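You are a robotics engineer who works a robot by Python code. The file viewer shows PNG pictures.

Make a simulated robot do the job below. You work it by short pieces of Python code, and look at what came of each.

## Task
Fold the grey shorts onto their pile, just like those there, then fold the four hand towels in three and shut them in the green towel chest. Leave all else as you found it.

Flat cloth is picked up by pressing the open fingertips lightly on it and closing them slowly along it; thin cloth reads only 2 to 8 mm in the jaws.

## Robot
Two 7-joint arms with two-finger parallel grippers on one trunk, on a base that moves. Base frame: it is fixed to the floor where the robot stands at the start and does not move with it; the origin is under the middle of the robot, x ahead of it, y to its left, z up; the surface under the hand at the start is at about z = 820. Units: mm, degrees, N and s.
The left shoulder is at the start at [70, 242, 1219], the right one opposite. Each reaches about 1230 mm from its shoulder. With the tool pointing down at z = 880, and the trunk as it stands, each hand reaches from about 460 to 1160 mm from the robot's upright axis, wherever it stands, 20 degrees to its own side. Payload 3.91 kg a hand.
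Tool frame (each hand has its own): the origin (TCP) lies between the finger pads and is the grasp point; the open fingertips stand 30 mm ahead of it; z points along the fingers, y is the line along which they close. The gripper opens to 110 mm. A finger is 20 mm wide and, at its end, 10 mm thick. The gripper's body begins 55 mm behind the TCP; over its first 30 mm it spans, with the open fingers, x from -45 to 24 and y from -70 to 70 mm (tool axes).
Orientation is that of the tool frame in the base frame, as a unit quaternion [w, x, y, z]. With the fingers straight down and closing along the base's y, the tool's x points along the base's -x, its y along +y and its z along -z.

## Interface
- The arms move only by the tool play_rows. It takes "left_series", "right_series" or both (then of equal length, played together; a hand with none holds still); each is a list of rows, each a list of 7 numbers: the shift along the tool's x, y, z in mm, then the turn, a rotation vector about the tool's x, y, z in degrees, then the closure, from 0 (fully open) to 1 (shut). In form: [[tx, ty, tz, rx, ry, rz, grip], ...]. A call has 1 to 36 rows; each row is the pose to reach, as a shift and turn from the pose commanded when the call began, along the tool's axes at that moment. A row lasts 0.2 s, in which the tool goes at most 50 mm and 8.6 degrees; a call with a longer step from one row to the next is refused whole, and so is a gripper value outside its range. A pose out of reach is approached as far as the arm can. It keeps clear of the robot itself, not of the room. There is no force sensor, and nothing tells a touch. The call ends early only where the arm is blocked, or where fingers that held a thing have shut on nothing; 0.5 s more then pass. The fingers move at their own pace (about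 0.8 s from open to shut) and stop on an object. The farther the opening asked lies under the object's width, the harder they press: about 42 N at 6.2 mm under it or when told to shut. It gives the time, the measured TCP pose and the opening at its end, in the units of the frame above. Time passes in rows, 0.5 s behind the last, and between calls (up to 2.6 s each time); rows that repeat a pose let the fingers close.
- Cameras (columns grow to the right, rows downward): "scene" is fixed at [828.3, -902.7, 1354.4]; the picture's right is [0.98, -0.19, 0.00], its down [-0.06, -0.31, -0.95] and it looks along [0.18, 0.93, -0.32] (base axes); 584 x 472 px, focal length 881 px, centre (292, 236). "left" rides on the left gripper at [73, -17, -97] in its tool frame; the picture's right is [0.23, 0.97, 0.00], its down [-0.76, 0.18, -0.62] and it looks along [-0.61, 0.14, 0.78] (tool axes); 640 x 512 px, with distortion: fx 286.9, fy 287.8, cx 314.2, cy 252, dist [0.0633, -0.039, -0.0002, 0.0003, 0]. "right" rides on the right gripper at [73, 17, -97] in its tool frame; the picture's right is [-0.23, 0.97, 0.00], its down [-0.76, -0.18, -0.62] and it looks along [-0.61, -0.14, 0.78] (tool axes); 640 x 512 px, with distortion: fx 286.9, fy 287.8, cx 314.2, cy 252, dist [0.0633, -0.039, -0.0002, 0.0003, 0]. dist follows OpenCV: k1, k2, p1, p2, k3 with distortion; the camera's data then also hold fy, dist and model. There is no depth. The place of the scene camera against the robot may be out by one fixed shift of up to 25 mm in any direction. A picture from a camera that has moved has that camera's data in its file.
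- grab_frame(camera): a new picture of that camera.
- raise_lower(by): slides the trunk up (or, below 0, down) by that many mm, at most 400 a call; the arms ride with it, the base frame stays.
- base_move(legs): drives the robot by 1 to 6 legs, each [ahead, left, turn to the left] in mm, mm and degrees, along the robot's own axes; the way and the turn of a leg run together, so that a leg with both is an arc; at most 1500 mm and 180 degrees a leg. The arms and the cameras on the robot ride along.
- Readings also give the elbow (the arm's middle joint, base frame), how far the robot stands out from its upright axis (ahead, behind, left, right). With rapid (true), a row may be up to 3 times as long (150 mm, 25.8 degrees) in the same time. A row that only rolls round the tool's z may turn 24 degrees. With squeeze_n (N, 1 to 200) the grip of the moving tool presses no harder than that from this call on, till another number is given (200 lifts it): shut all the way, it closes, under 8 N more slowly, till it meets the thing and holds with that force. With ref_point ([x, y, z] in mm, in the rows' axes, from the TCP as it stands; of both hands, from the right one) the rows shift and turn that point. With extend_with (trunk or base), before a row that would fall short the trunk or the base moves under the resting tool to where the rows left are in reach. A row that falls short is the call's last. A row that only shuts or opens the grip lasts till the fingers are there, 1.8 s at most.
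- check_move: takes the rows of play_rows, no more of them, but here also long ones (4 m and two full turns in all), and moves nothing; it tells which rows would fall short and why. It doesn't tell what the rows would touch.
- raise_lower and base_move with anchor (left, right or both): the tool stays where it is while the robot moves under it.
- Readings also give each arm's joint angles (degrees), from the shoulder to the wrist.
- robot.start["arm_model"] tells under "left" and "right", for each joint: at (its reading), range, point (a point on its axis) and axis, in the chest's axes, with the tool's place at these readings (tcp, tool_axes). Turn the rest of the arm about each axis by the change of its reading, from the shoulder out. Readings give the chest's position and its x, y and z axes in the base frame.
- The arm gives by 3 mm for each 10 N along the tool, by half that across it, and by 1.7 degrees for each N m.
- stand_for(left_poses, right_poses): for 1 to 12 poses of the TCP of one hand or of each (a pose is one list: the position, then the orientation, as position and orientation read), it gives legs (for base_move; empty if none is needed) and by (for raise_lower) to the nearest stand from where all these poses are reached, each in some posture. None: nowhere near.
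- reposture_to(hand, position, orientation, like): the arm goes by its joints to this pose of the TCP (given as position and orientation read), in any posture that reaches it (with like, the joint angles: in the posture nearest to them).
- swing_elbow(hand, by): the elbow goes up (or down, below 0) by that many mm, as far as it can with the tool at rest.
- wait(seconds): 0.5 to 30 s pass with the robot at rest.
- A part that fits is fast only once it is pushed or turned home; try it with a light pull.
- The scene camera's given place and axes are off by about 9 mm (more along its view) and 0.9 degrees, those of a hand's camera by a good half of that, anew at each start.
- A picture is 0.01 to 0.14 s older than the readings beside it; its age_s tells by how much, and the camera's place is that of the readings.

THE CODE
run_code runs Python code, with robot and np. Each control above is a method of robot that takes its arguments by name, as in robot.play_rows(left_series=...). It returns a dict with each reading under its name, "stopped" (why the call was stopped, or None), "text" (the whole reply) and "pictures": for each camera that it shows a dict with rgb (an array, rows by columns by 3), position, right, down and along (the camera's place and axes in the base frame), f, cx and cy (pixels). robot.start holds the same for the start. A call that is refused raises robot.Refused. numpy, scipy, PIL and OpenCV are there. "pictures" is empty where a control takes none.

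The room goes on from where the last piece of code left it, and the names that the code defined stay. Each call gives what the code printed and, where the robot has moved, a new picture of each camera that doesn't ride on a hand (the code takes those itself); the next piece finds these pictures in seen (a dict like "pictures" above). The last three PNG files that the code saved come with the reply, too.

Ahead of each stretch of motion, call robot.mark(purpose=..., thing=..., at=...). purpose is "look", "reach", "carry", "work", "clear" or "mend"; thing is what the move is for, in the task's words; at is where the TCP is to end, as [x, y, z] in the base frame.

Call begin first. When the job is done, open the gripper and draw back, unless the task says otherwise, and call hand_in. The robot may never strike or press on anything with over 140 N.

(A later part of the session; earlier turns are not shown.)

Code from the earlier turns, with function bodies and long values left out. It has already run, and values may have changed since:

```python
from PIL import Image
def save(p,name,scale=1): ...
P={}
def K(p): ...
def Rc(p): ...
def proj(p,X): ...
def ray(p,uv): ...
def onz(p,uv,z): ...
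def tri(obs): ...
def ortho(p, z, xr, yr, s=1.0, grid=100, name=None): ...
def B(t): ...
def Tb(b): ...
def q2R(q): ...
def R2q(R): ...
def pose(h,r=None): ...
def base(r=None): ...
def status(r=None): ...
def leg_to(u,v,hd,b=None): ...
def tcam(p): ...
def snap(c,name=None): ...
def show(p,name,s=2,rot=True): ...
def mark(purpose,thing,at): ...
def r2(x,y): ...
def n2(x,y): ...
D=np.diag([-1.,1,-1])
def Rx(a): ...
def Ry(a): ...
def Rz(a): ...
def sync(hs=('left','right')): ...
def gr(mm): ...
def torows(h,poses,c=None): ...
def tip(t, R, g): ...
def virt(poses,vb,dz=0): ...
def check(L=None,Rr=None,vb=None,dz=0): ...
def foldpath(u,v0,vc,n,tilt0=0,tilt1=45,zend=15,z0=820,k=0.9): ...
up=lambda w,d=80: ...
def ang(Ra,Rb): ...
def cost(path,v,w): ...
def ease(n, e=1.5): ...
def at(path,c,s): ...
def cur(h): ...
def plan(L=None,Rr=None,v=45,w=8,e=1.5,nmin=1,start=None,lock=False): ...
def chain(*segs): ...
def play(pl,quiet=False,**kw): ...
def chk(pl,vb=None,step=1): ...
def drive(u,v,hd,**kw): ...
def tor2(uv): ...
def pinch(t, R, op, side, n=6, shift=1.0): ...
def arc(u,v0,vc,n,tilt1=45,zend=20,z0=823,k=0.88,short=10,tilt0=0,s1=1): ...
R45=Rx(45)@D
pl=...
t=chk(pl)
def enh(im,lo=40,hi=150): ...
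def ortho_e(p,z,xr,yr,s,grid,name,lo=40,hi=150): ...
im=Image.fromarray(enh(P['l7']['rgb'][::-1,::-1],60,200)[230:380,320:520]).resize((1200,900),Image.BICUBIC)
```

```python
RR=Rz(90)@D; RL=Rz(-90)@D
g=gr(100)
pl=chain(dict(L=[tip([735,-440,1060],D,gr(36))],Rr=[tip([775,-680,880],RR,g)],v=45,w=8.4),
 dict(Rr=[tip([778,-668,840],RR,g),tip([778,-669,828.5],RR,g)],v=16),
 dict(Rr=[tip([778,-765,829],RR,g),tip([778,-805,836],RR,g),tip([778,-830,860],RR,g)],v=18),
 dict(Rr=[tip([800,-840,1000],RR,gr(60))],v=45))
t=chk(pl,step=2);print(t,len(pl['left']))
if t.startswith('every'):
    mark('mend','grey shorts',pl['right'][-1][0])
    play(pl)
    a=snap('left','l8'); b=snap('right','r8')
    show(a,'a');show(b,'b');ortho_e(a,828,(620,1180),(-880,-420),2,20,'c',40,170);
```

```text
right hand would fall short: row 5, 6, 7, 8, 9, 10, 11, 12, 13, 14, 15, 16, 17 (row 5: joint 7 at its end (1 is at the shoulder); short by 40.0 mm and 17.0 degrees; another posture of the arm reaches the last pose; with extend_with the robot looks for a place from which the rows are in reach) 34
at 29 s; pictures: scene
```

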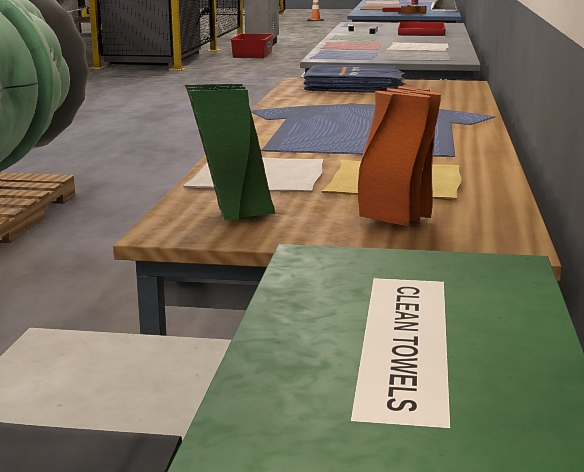

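```python
RR=Rz(-90)@D; RL=Rz(90)@D
g=gr(100)
pl=chain(dict(L=[tip([735,-420,1060],D,gr(36))],Rr=[tip([775,-680,880],RR,g)],v=45,w=8.4),
 dict(Rr=[tip([778,-668,840],RR,g),tip([778,-669,828.5],RR,g)],v=16),
 dict(Rr=[tip([778,-765,829],RR,g),tip([778,-805,836],RR,g),tip([778,-830,860],RR,g)],v=18),
 dict(Rr=[tip([830,-790,980],RR,gr(60))],v=45))
t=chk(pl,step=2);print(t,len(pl['left']))
if t.startswith('every'):
    mark('mend','grey shorts',pl['right'][-1][0])
    play(pl)
    a=snap('left','l8'); b=snap('right','r8')
    show(a,'a');show(b,'b');ortho_e(a,828,(620,1180),(-880,-420),2,20,'c',40,170);
```

```text
every row is in reach 34
t 36.0 stopped None base [ 180.3 -421.5  -10.2] trunk [-664.0, 276.0]
  left [ 734.8 -420.4 1090.5] z [-0.  0. -1.] y [-0.  1.  0.] open 37.7 elbow [ 758.   81. 1257.] q [95.0, 44.4, -86.4, 132.2, -82.8, 92.8, -81.8]
  right [ 829.3 -790.2 1010.3] z [-0. -0. -1.] y [ 1. -0. -0.] open 60.0 elbow [  470. -1140.  1139.] q [74.9, 53.8, -72.6, 115.2, -96.3, 98.2, -40.5]
at 36 s; pictures: scene, a.png, b.png, c.png
```

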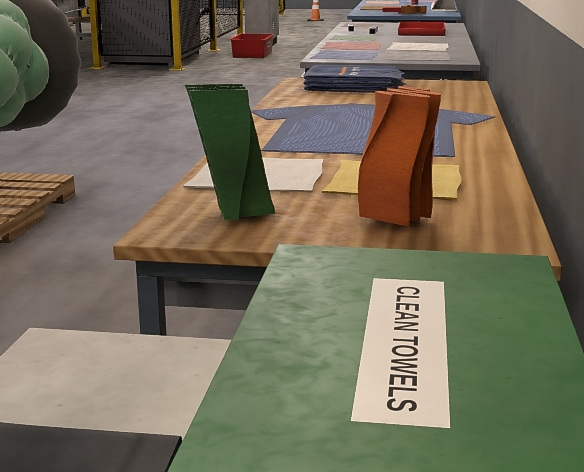

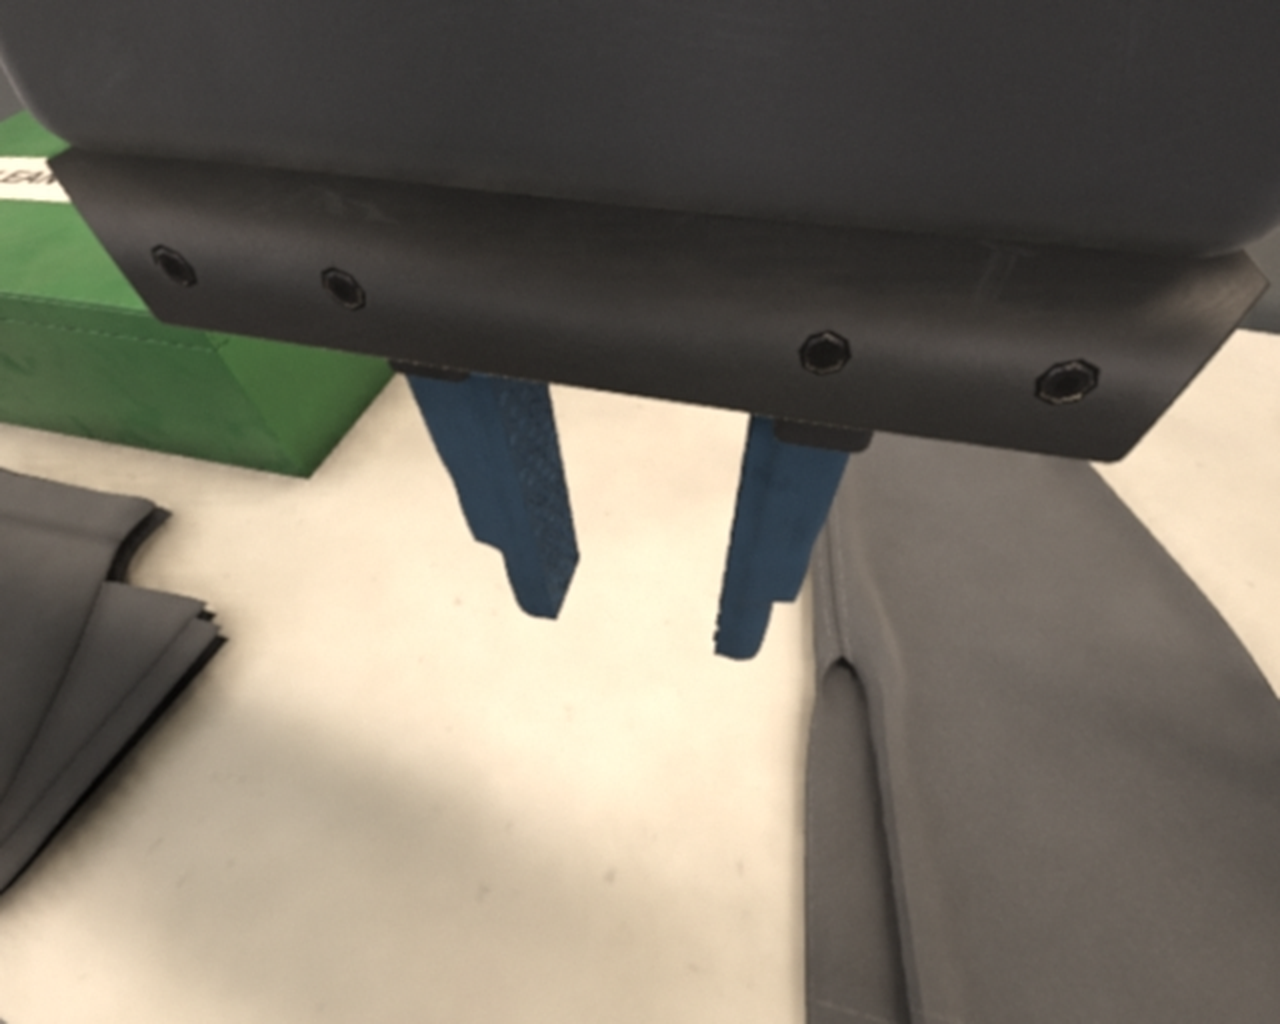

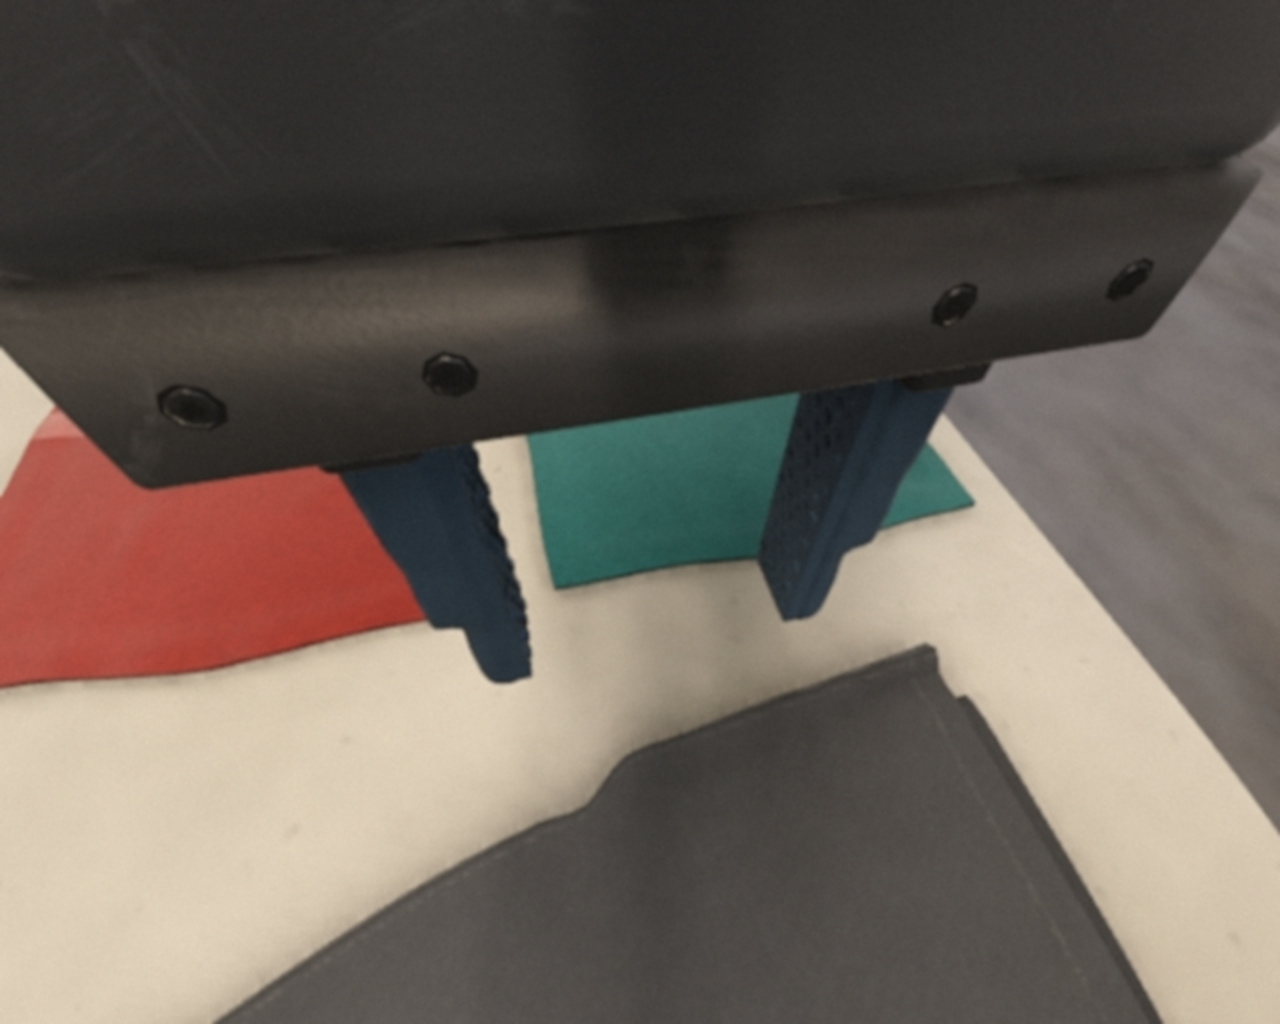

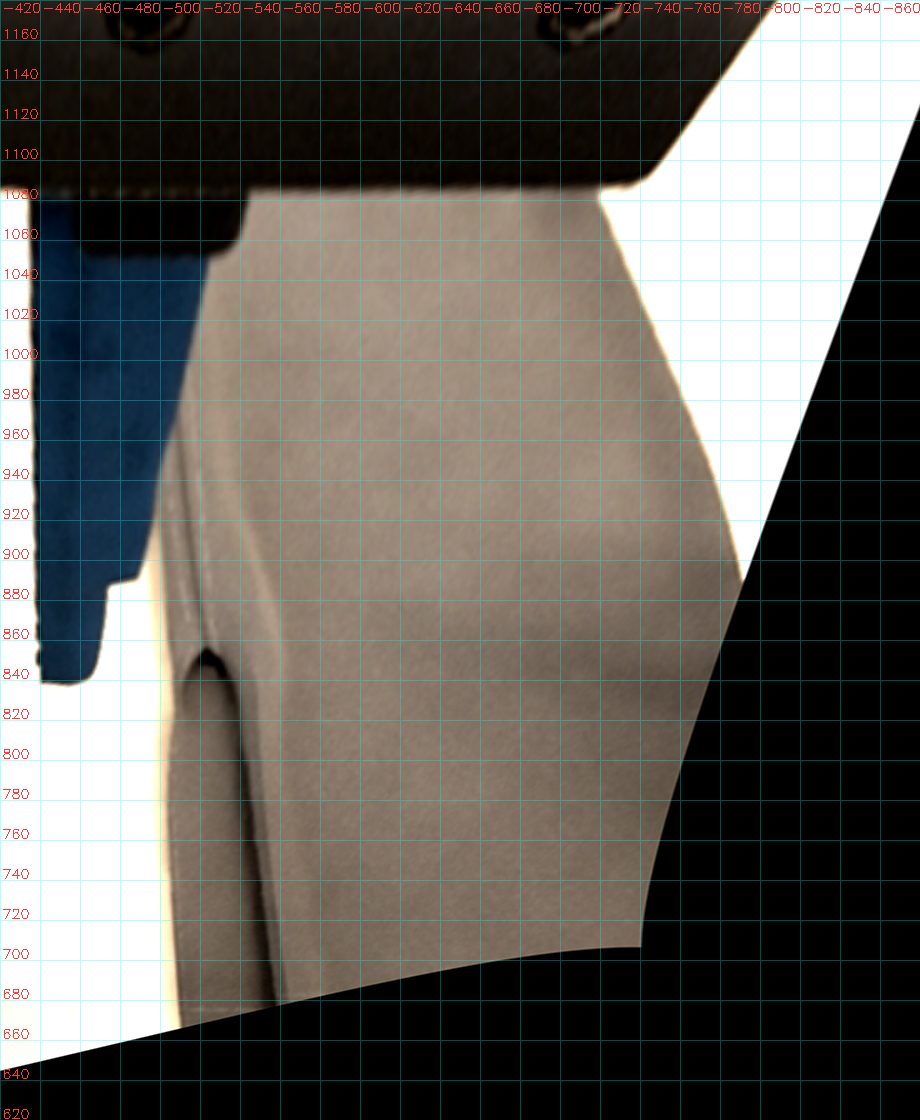

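```python
ortho_e(P['r8'],826,(620,1060),(-880,-680),2.5,20,'c',40,170);
g=gr(38)
pl=chain(dict(L=[tip([765,-555,880],D,g),tip([765,-559,836],D,g)],v=40),dict(L=[tip([765,-559,826],D,g)],v=6,e=0))
t=chk(pl);print(t)
if t.startswith('every'):
    mark('mend','grey shorts',pl['left'][-1][0])
    play(pl)
    a=snap('left','l9'); show(a,'a')
```

```text
every row is in reach
t 38.5 stopped None base [ 180.3 -421.5  -10.2] trunk [-664.0, 276.0]
  left [ 764.4 -559.5  856.6] z [ 0.  0. -1.] y [-0.  1.  0.] open 37.7 elbow [ 811.  -64. 1128.] q [80.1, 27.6, -98.6, 116.8, -104.4, 82.2, -79.1]
  right [ 829.9 -790.8 1010. ] z [ 0.  0. -1.] y [ 1. -0.  0.] open 60.0 elbow [  471. -1140.  1138.] q [74.7, 53.7, -72.4, 115.2, -96.4, 98.3, -40.4]
at 39 s; pictures: scene, c.png, a.png
```

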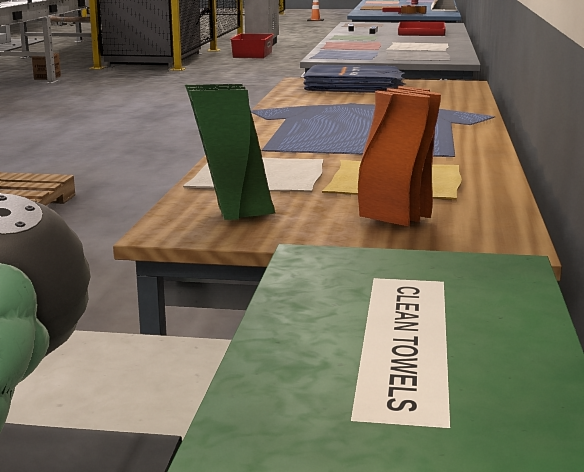

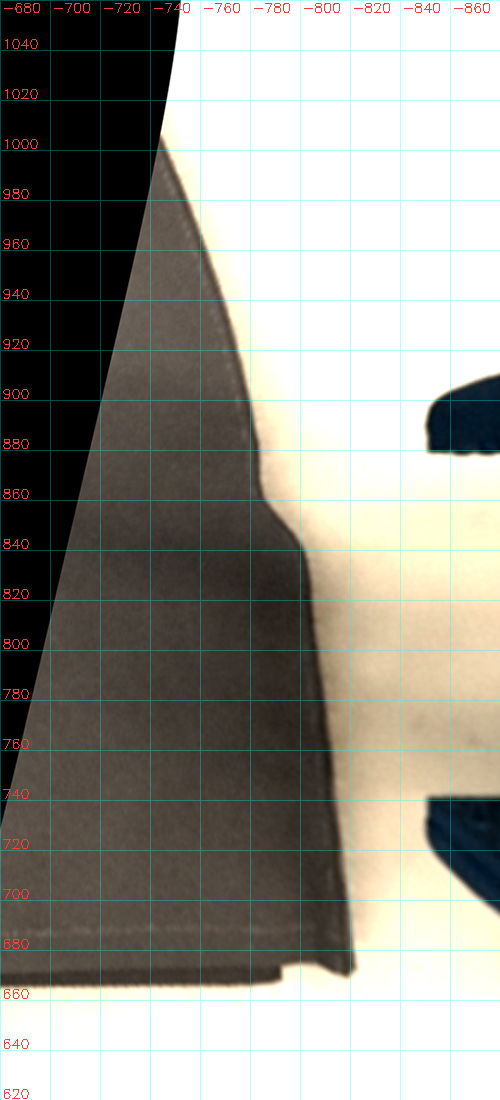

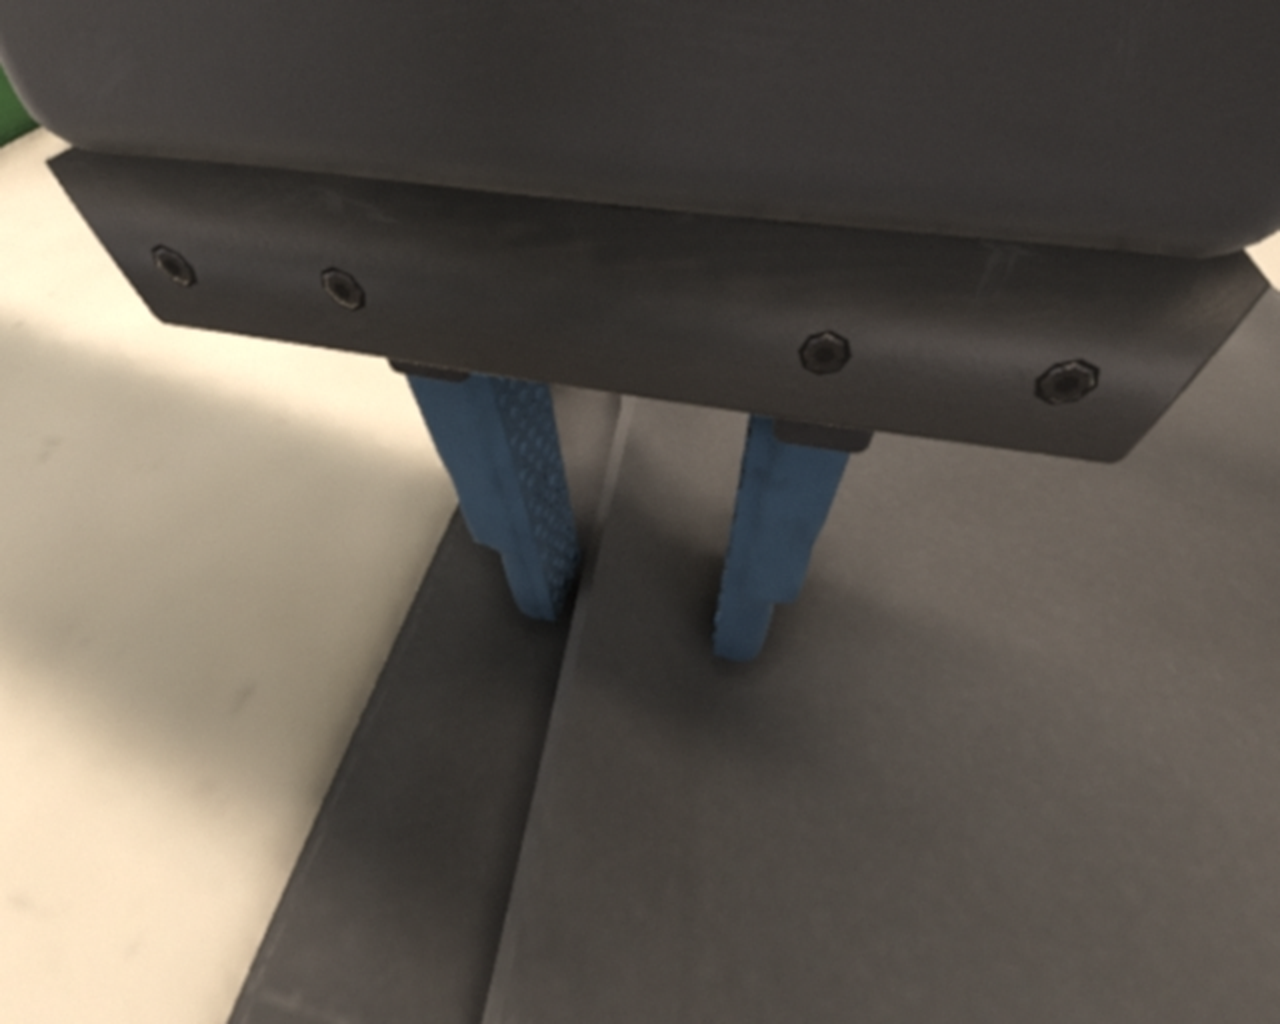

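```python
pl={'left':pinch([765,-559,825.5],D,38,-1,n=5)}
st={'left':pl['left'][-1]}
pl['left']+=plan(L=[tip([764,-570,836],D,1),tip([762,-543,836],D,1),tip([762,-543,832],D,1)],v=10,start=st)['left']
mark('mend','grey shorts',pl['left'][-1][0])
play(pl)
a=snap('left','l10'); show(a,'a'); b=snap('right','r10'); ortho_e(b,826,(620,1060),(-880,-680),2.5,20,'c',40,170);
```

```text
t 41.2 stopped None base [ 180.3 -421.5  -10.2] trunk [-664.0, 276.0]
  left [ 761.9 -543.5  862.4] z [-0.  0. -1.] y [-0.  1.  0.] open 2.2 elbow [ 807.  -48. 1132.] q [80.3, 29.4, -98.4, 118.4, -104.2, 82.6, -79.3]
  right [ 830.  -790.9 1010.1] z [ 0.  0. -1.] y [ 1. -0.  0.] open 60.0 elbow [  471. -1140.  1138.] q [74.7, 53.7, -72.4, 115.2, -96.4, 98.3, -40.4]
at 41 s; pictures: scene, a.png, c.png
```

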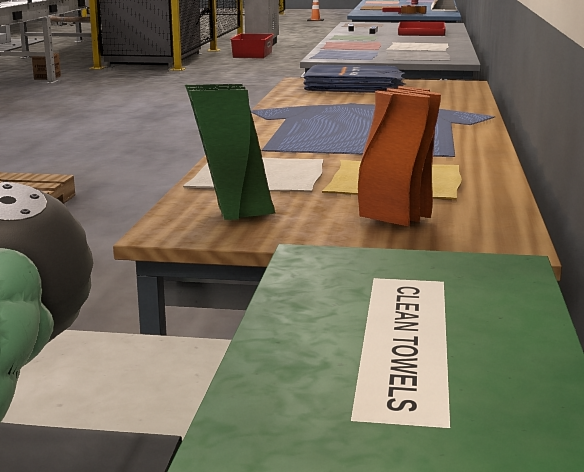

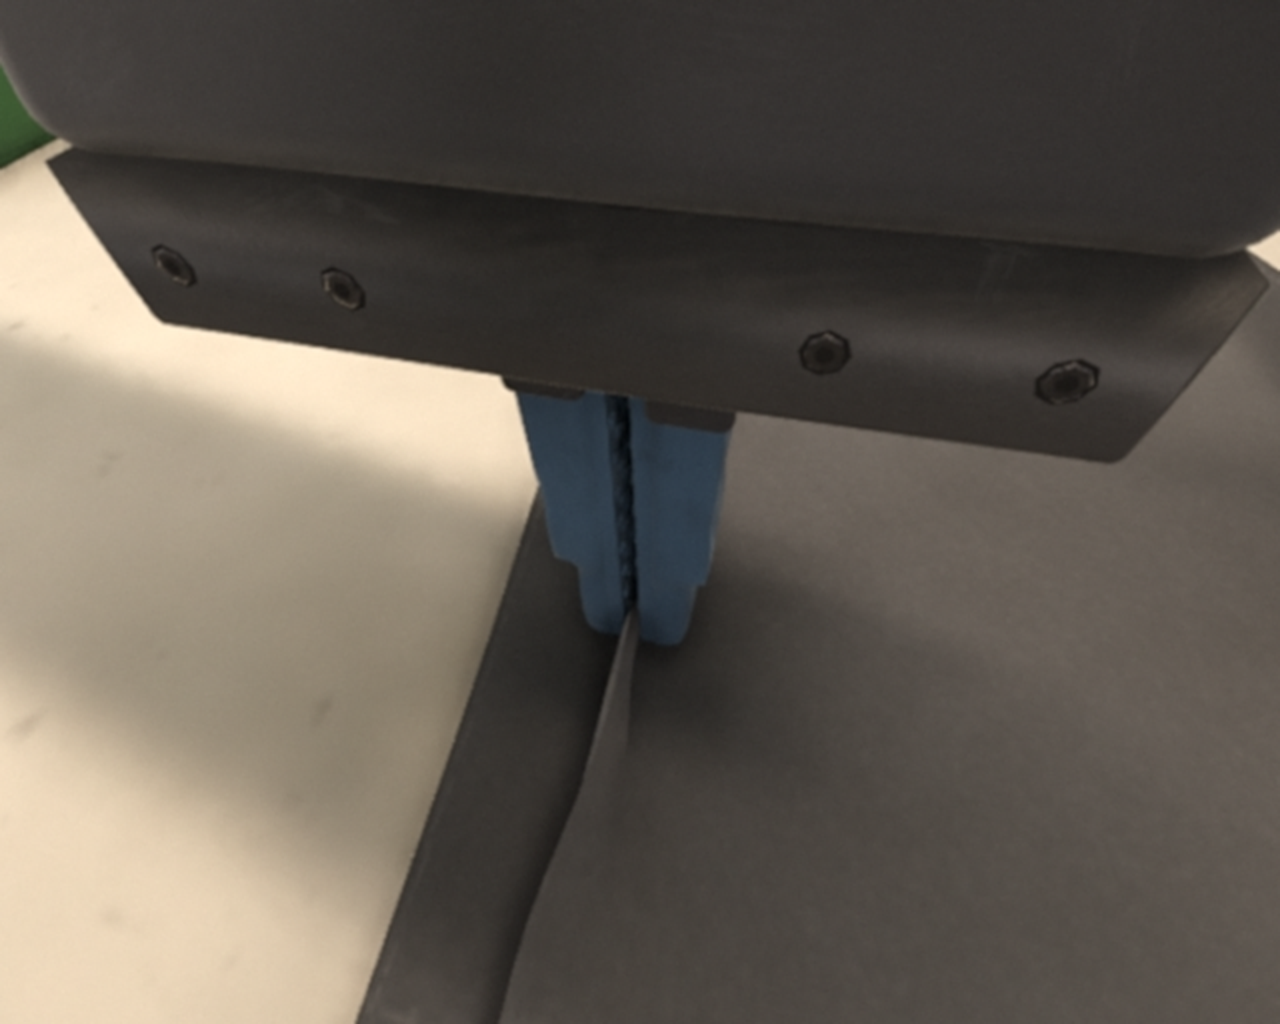

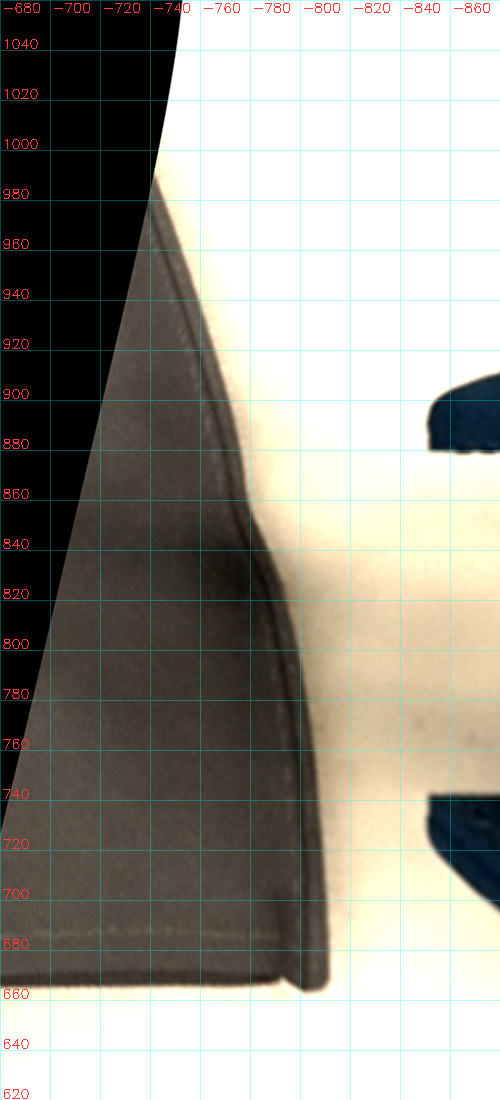

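```python
pl=chain(dict(L=[tip([762,-535,838],D,1),tip([762,-529,833],D,1)],v=8),
 dict(L=[tip([762,-517,833],D,gr(28))],nmin=3,e=0),
 dict(L=[tip([770,-515,880],D,gr(40)),tip([860,-470,1000],RL,gr(60))],v=40,w=8.4))
t=chk(pl);print(t)
if t.startswith('every'):
    mark('mend','grey shorts',pl['left'][-1][0])
    play(pl)
    a=snap('left','l11'); show(a,'a'); b=snap('right','r11'); ortho_e(b,826,(620,1060),(-880,-680),2.5,20,'c',40,170);
```

```text
every row is in reach
t 46.0 stopped None base [ 180.3 -421.4  -10.1] trunk [-664.0, 276.0]
  left [ 860.1 -470.5 1030.4] z [ 0.    0.01 -1.  ] y [-1. -0. -0.] open 60.5 elbow [ 787.   29. 1214.] q [89.3, 38.2, -88.1, 115.4, -90.5, 91.6, -2.8]
  right [ 830.  -790.7 1010. ] z [-0.  0. -1.] y [ 1. -0. -0.] open 60.0 elbow [  471. -1140.  1138.] q [74.7, 53.8, -72.3, 115.2, -96.4, 98.3, -40.5]
at 46 s; pictures: scene, a.png, c.png
```

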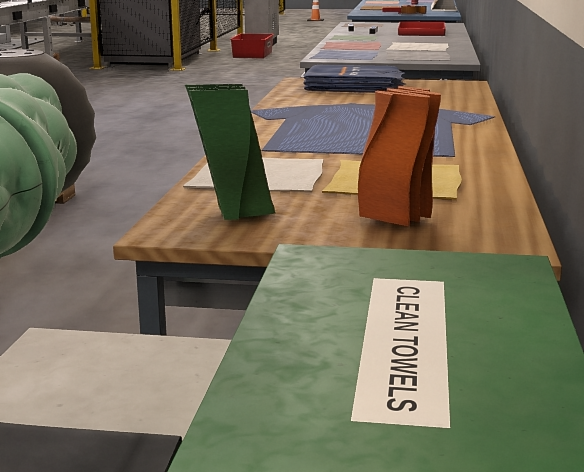

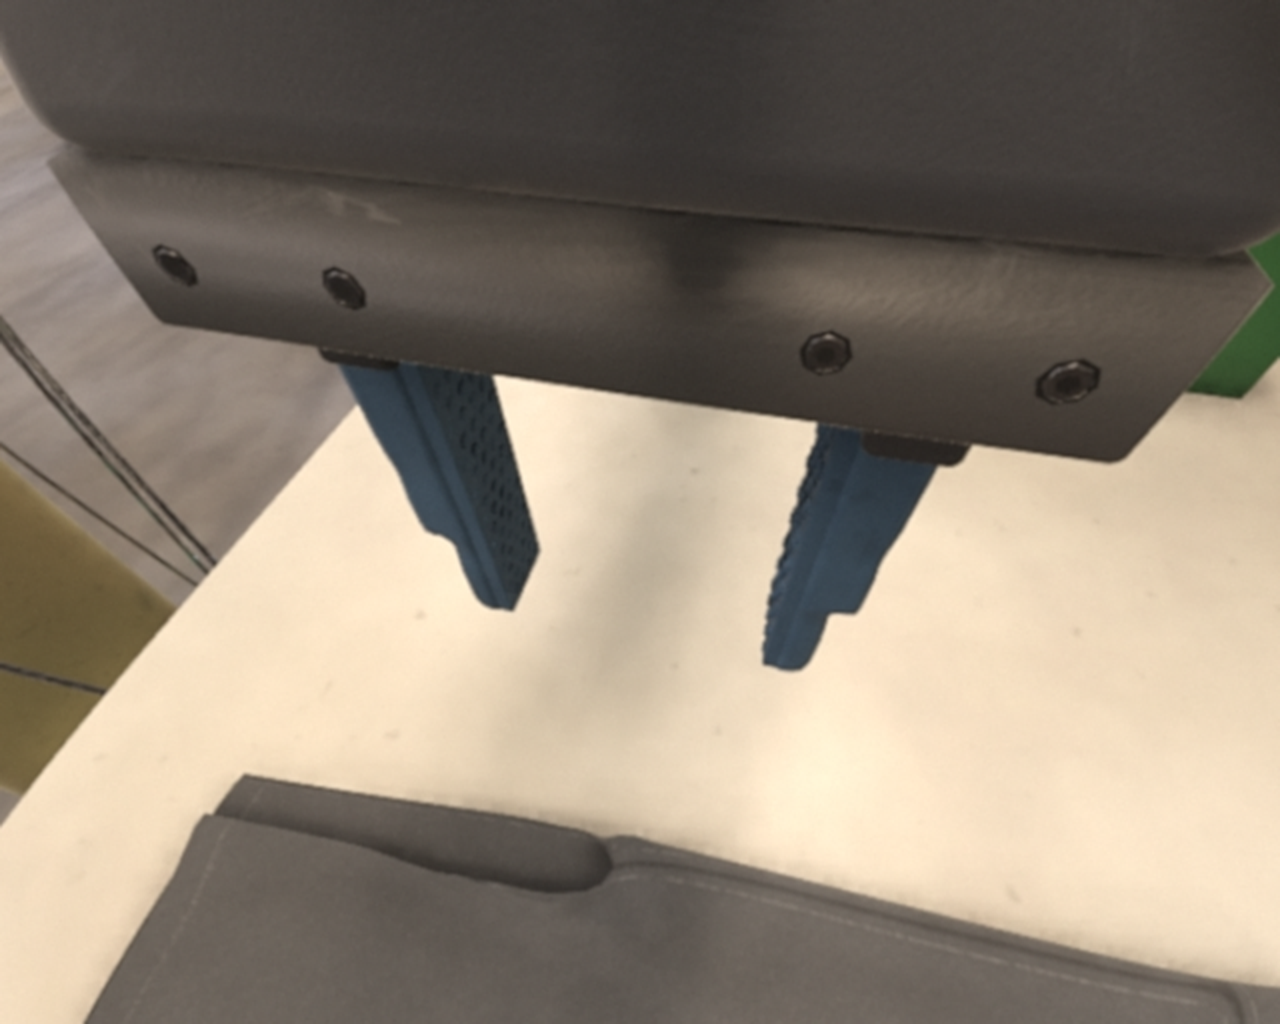

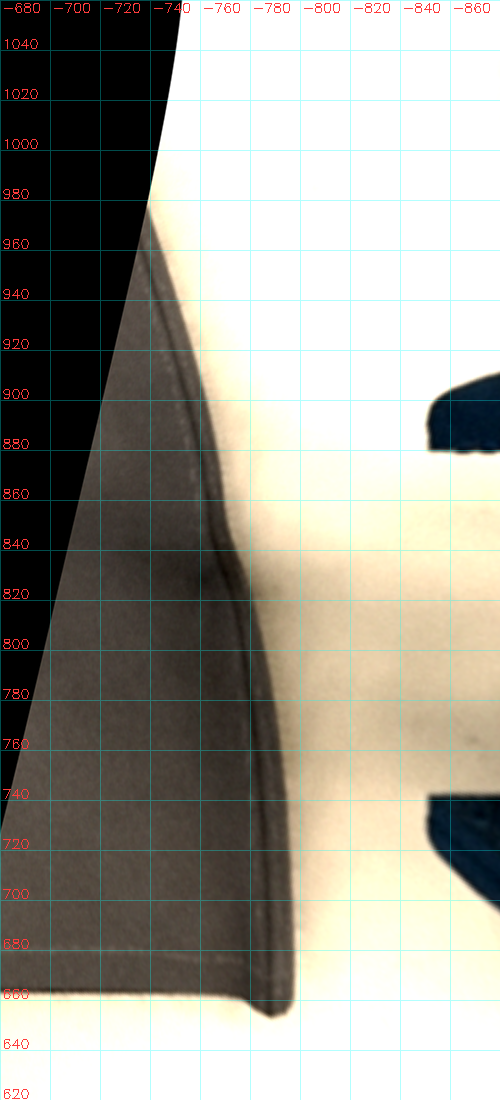

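```python
ortho_e(P['l11'],830,(620,1180),(-620,-440),2.2,20,'a',40,170);
```

```text
at 46 s; pictures: a.png
```

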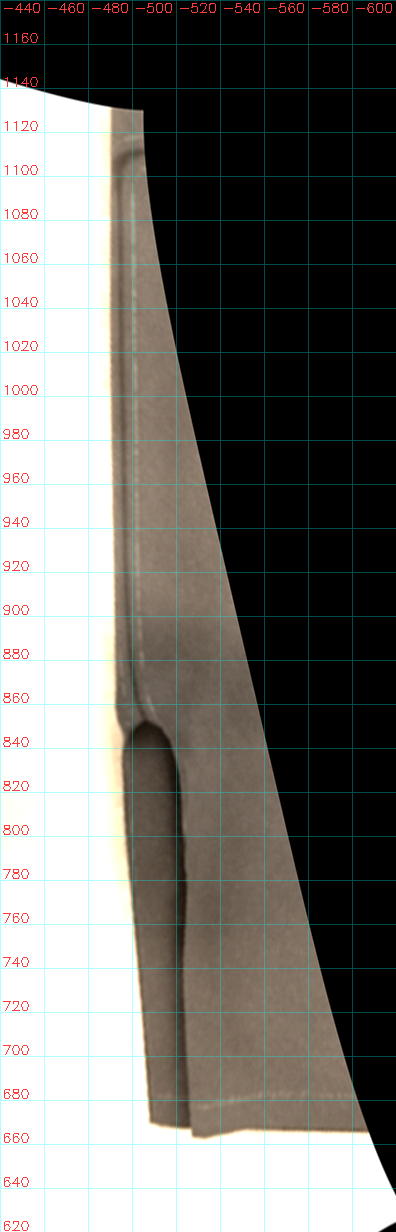

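```python
g=gr(70)
pl=chain(dict(L=[tip([874,-532,880],RL,g),tip([874,-533,836],RL,g)],Rr=[tip([874,-750,880],RR,g),tip([874,-746,836],RR,g)],v=35),
  dict(L=[tip([874,-533,824],RL,g)],Rr=[tip([874,-746,824],RR,g)],v=6,e=0))
pl['left']+=pinch([874,-533,824],RL,70,0,n=8); pl['right']+=pinch([874,-746,824],RR,70,0,n=8)
t=chk(pl);print(t)
if t.startswith('every'):
    mark('reach','grey shorts',pl['left'][-1][0])
    play(pl)
    a=snap('left','l12'); show(a,'a'); b=snap('right','r12'); show(b,'b')
```

```text
every row is in reach
t 51.9 stopped None base [ 180.3 -421.5  -10.1] trunk [-664.0, 276.0]
  left [ 873.6 -533.5  856. ] z [-0.  0. -1.] y [-1.  0.  0.] open 10.2 elbow [ 804.  -39. 1126.] q [79.3, 30.3, -95.2, 106.3, -102.2, 82.4, -2.8]
  right [ 874.4 -746.4  855.3] z [-0. -0. -1.] y [ 1. -0. -0.] open 6.7 elbow [  511. -1097.  1070.] q [67.0, 46.3, -78.6, 106.8, -107.0, 89.2, -41.0]
at 52 s; pictures: scene, a.png, b.png
```

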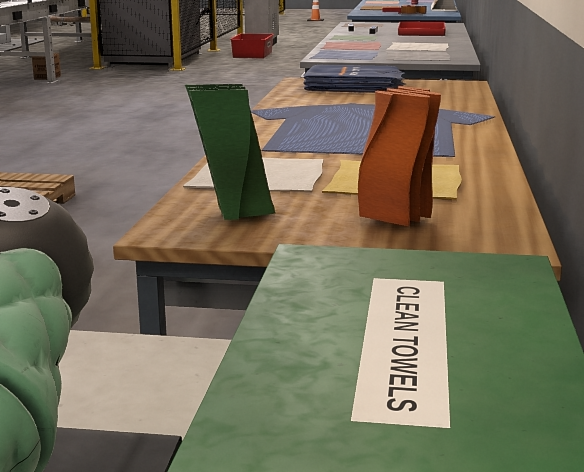

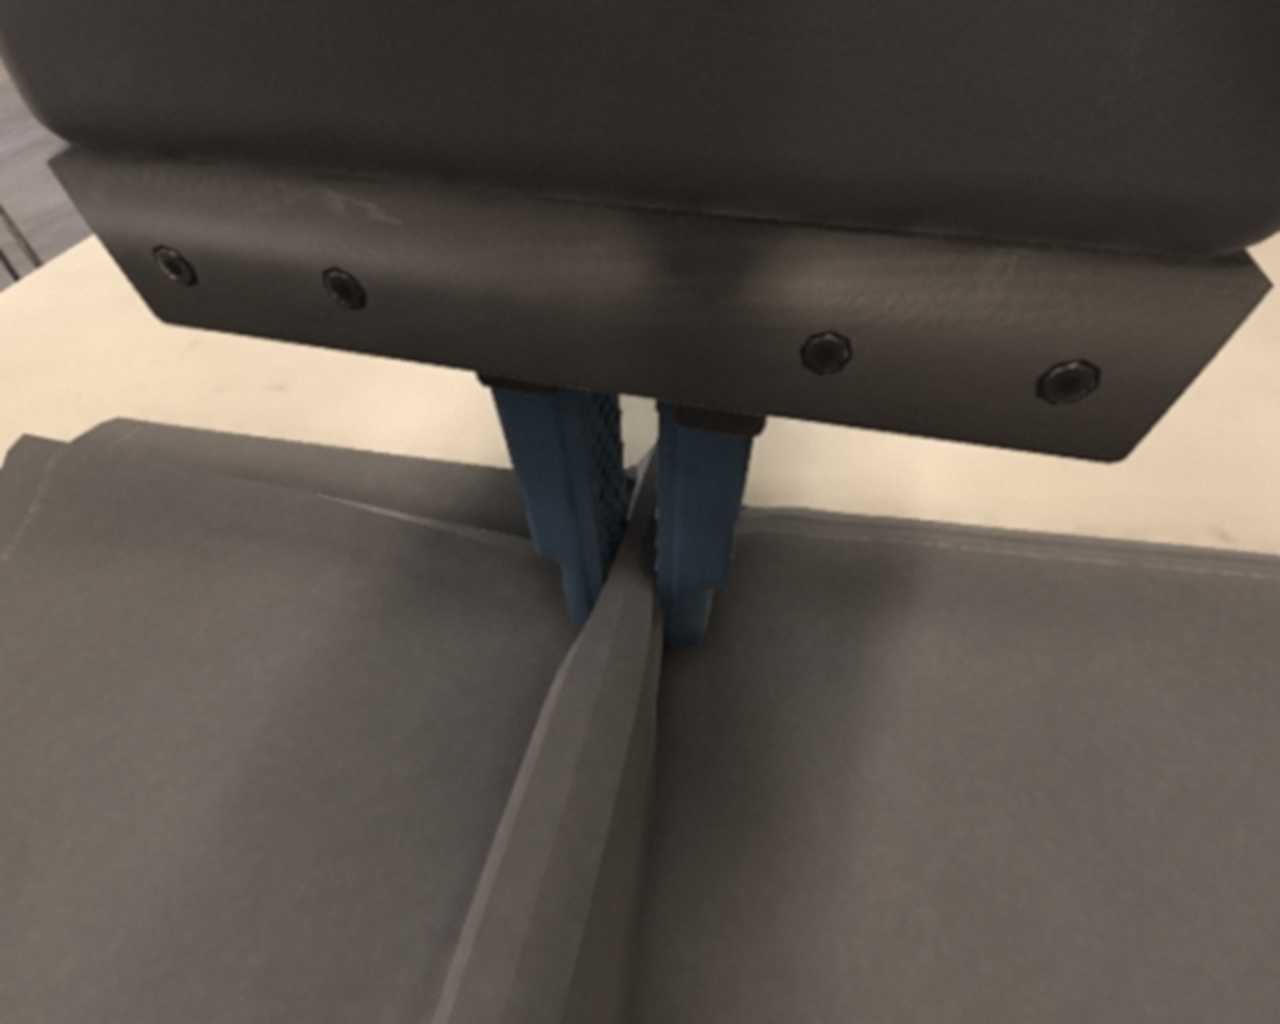

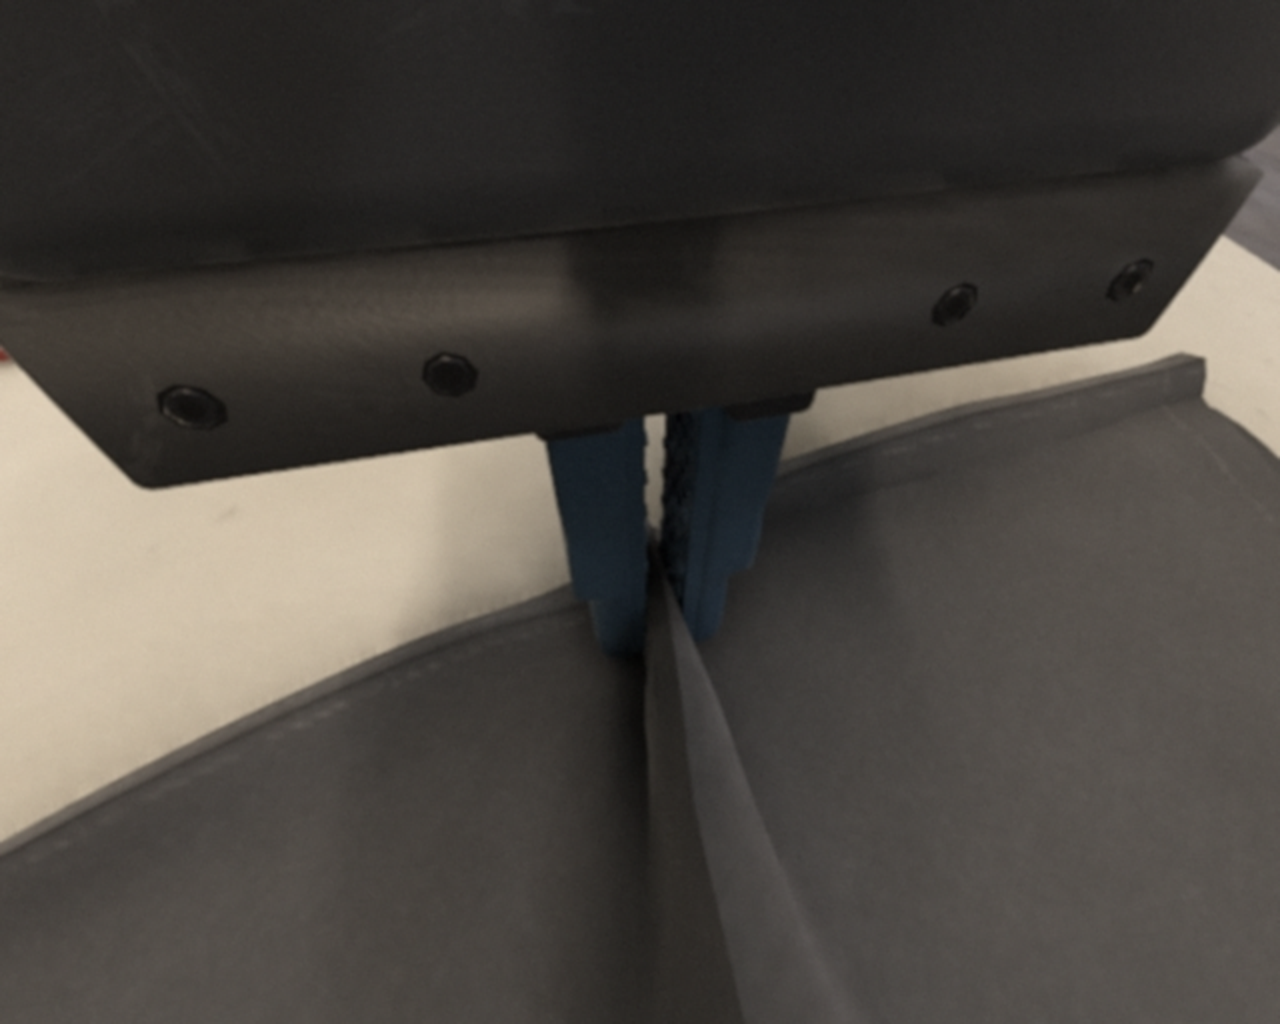

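```python
pl=plan(L=[tip([874,-533,890],RL,1)],Rr=[tip([874,-746,890],RR,1)],v=20)
mark('carry','grey shorts',[874,-533,1160])
play(pl)
a=snap('left','l13'); show(a,'a'); b=snap('right','r13'); show(b,'b')
```

```text
t 53.3 stopped None base [ 180.3 -421.4  -10.1] trunk [-664.0, 276.0]
  left [ 873.7 -533.8  920.4] z [-0.  0. -1.] y [-1. -0.  0.] open 10.0 elbow [ 807.  -35. 1156.] q [82.7, 30.9, -92.4, 108.3, -98.2, 86.1, -2.2]
  right [ 874.2 -746.2  920.6] z [-0.  0. -1.] y [ 1. -0. -0.] open 6.5 elbow [  515. -1102.  1095.] q [70.5, 46.9, -76.1, 108.9, -103.1, 93.4, -40.0]
at 53 s; pictures: scene, a.png, b.png
```

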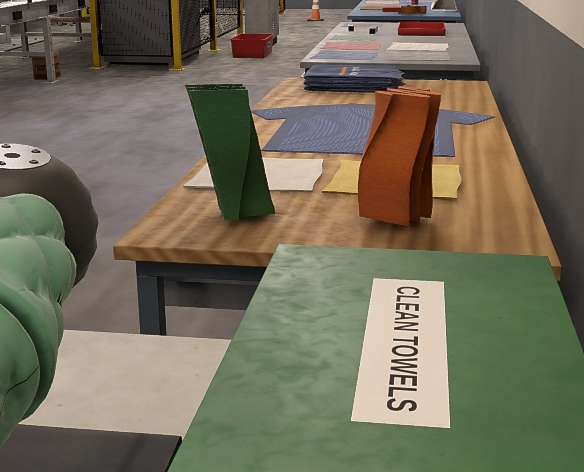

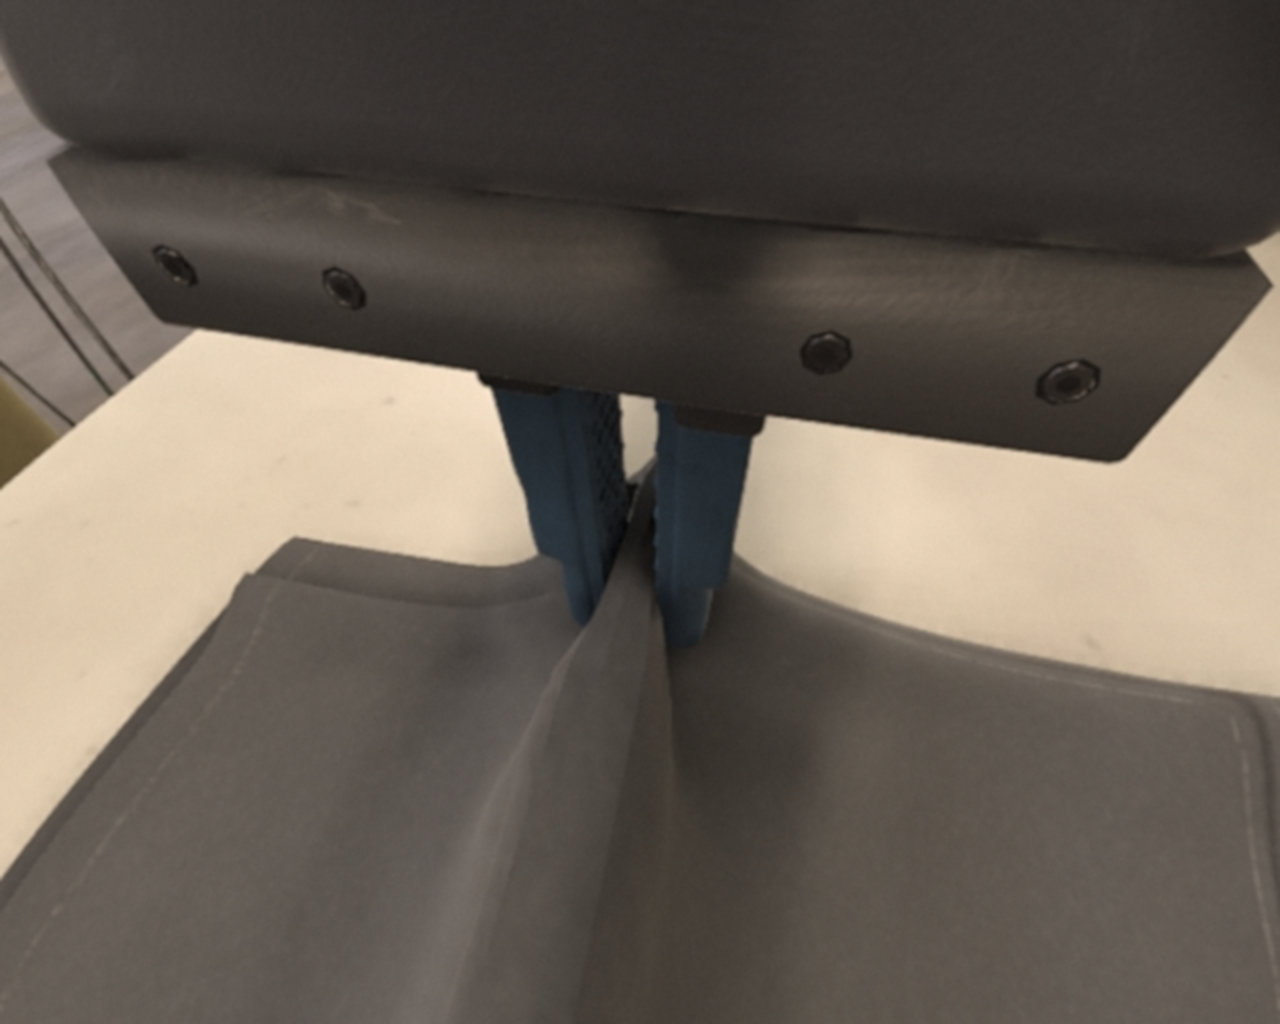

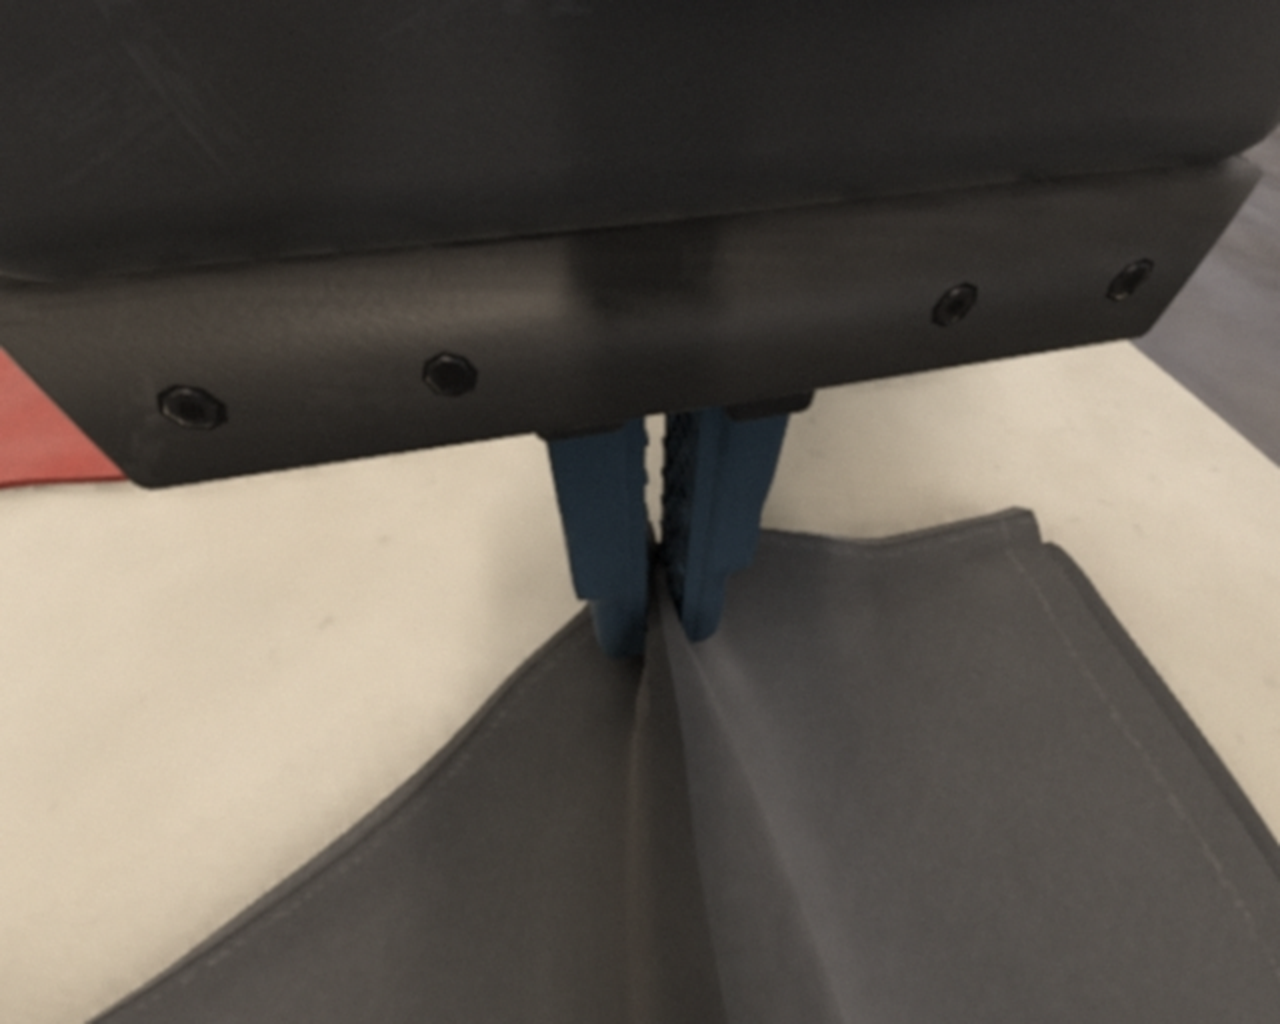

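```python
pl=plan(L=[tip([874,-533,1000],RL,1)],Rr=[tip([874,-747,1000],RR,1)],v=28)
play(pl)
a=snap('left','l14'); show(a,'a'); b=snap('right','r14'); show(b,'b')
```

```text
t 55.1 stopped None base [ 180.3 -421.4  -10.1] trunk [-664.0, 276.0]
  left [ 874.1 -533.9 1029.6] z [-0.  0. -1.] y [-1.  0.  0.] open 10.0 elbow [ 810.  -33. 1215.] q [89.4, 31.2, -88.3, 109.6, -90.4, 91.3, -1.7]
  right [ 874.3 -747.9 1030. ] z [-0.  0. -1.] y [ 1. -0. -0.] open 6.5 elbow [  526. -1105.  1142.] q [77.1, 47.0, -72.6, 110.1, -96.0, 100.2, -38.8]
at 55 s; pictures: scene, a.png, b.png
```

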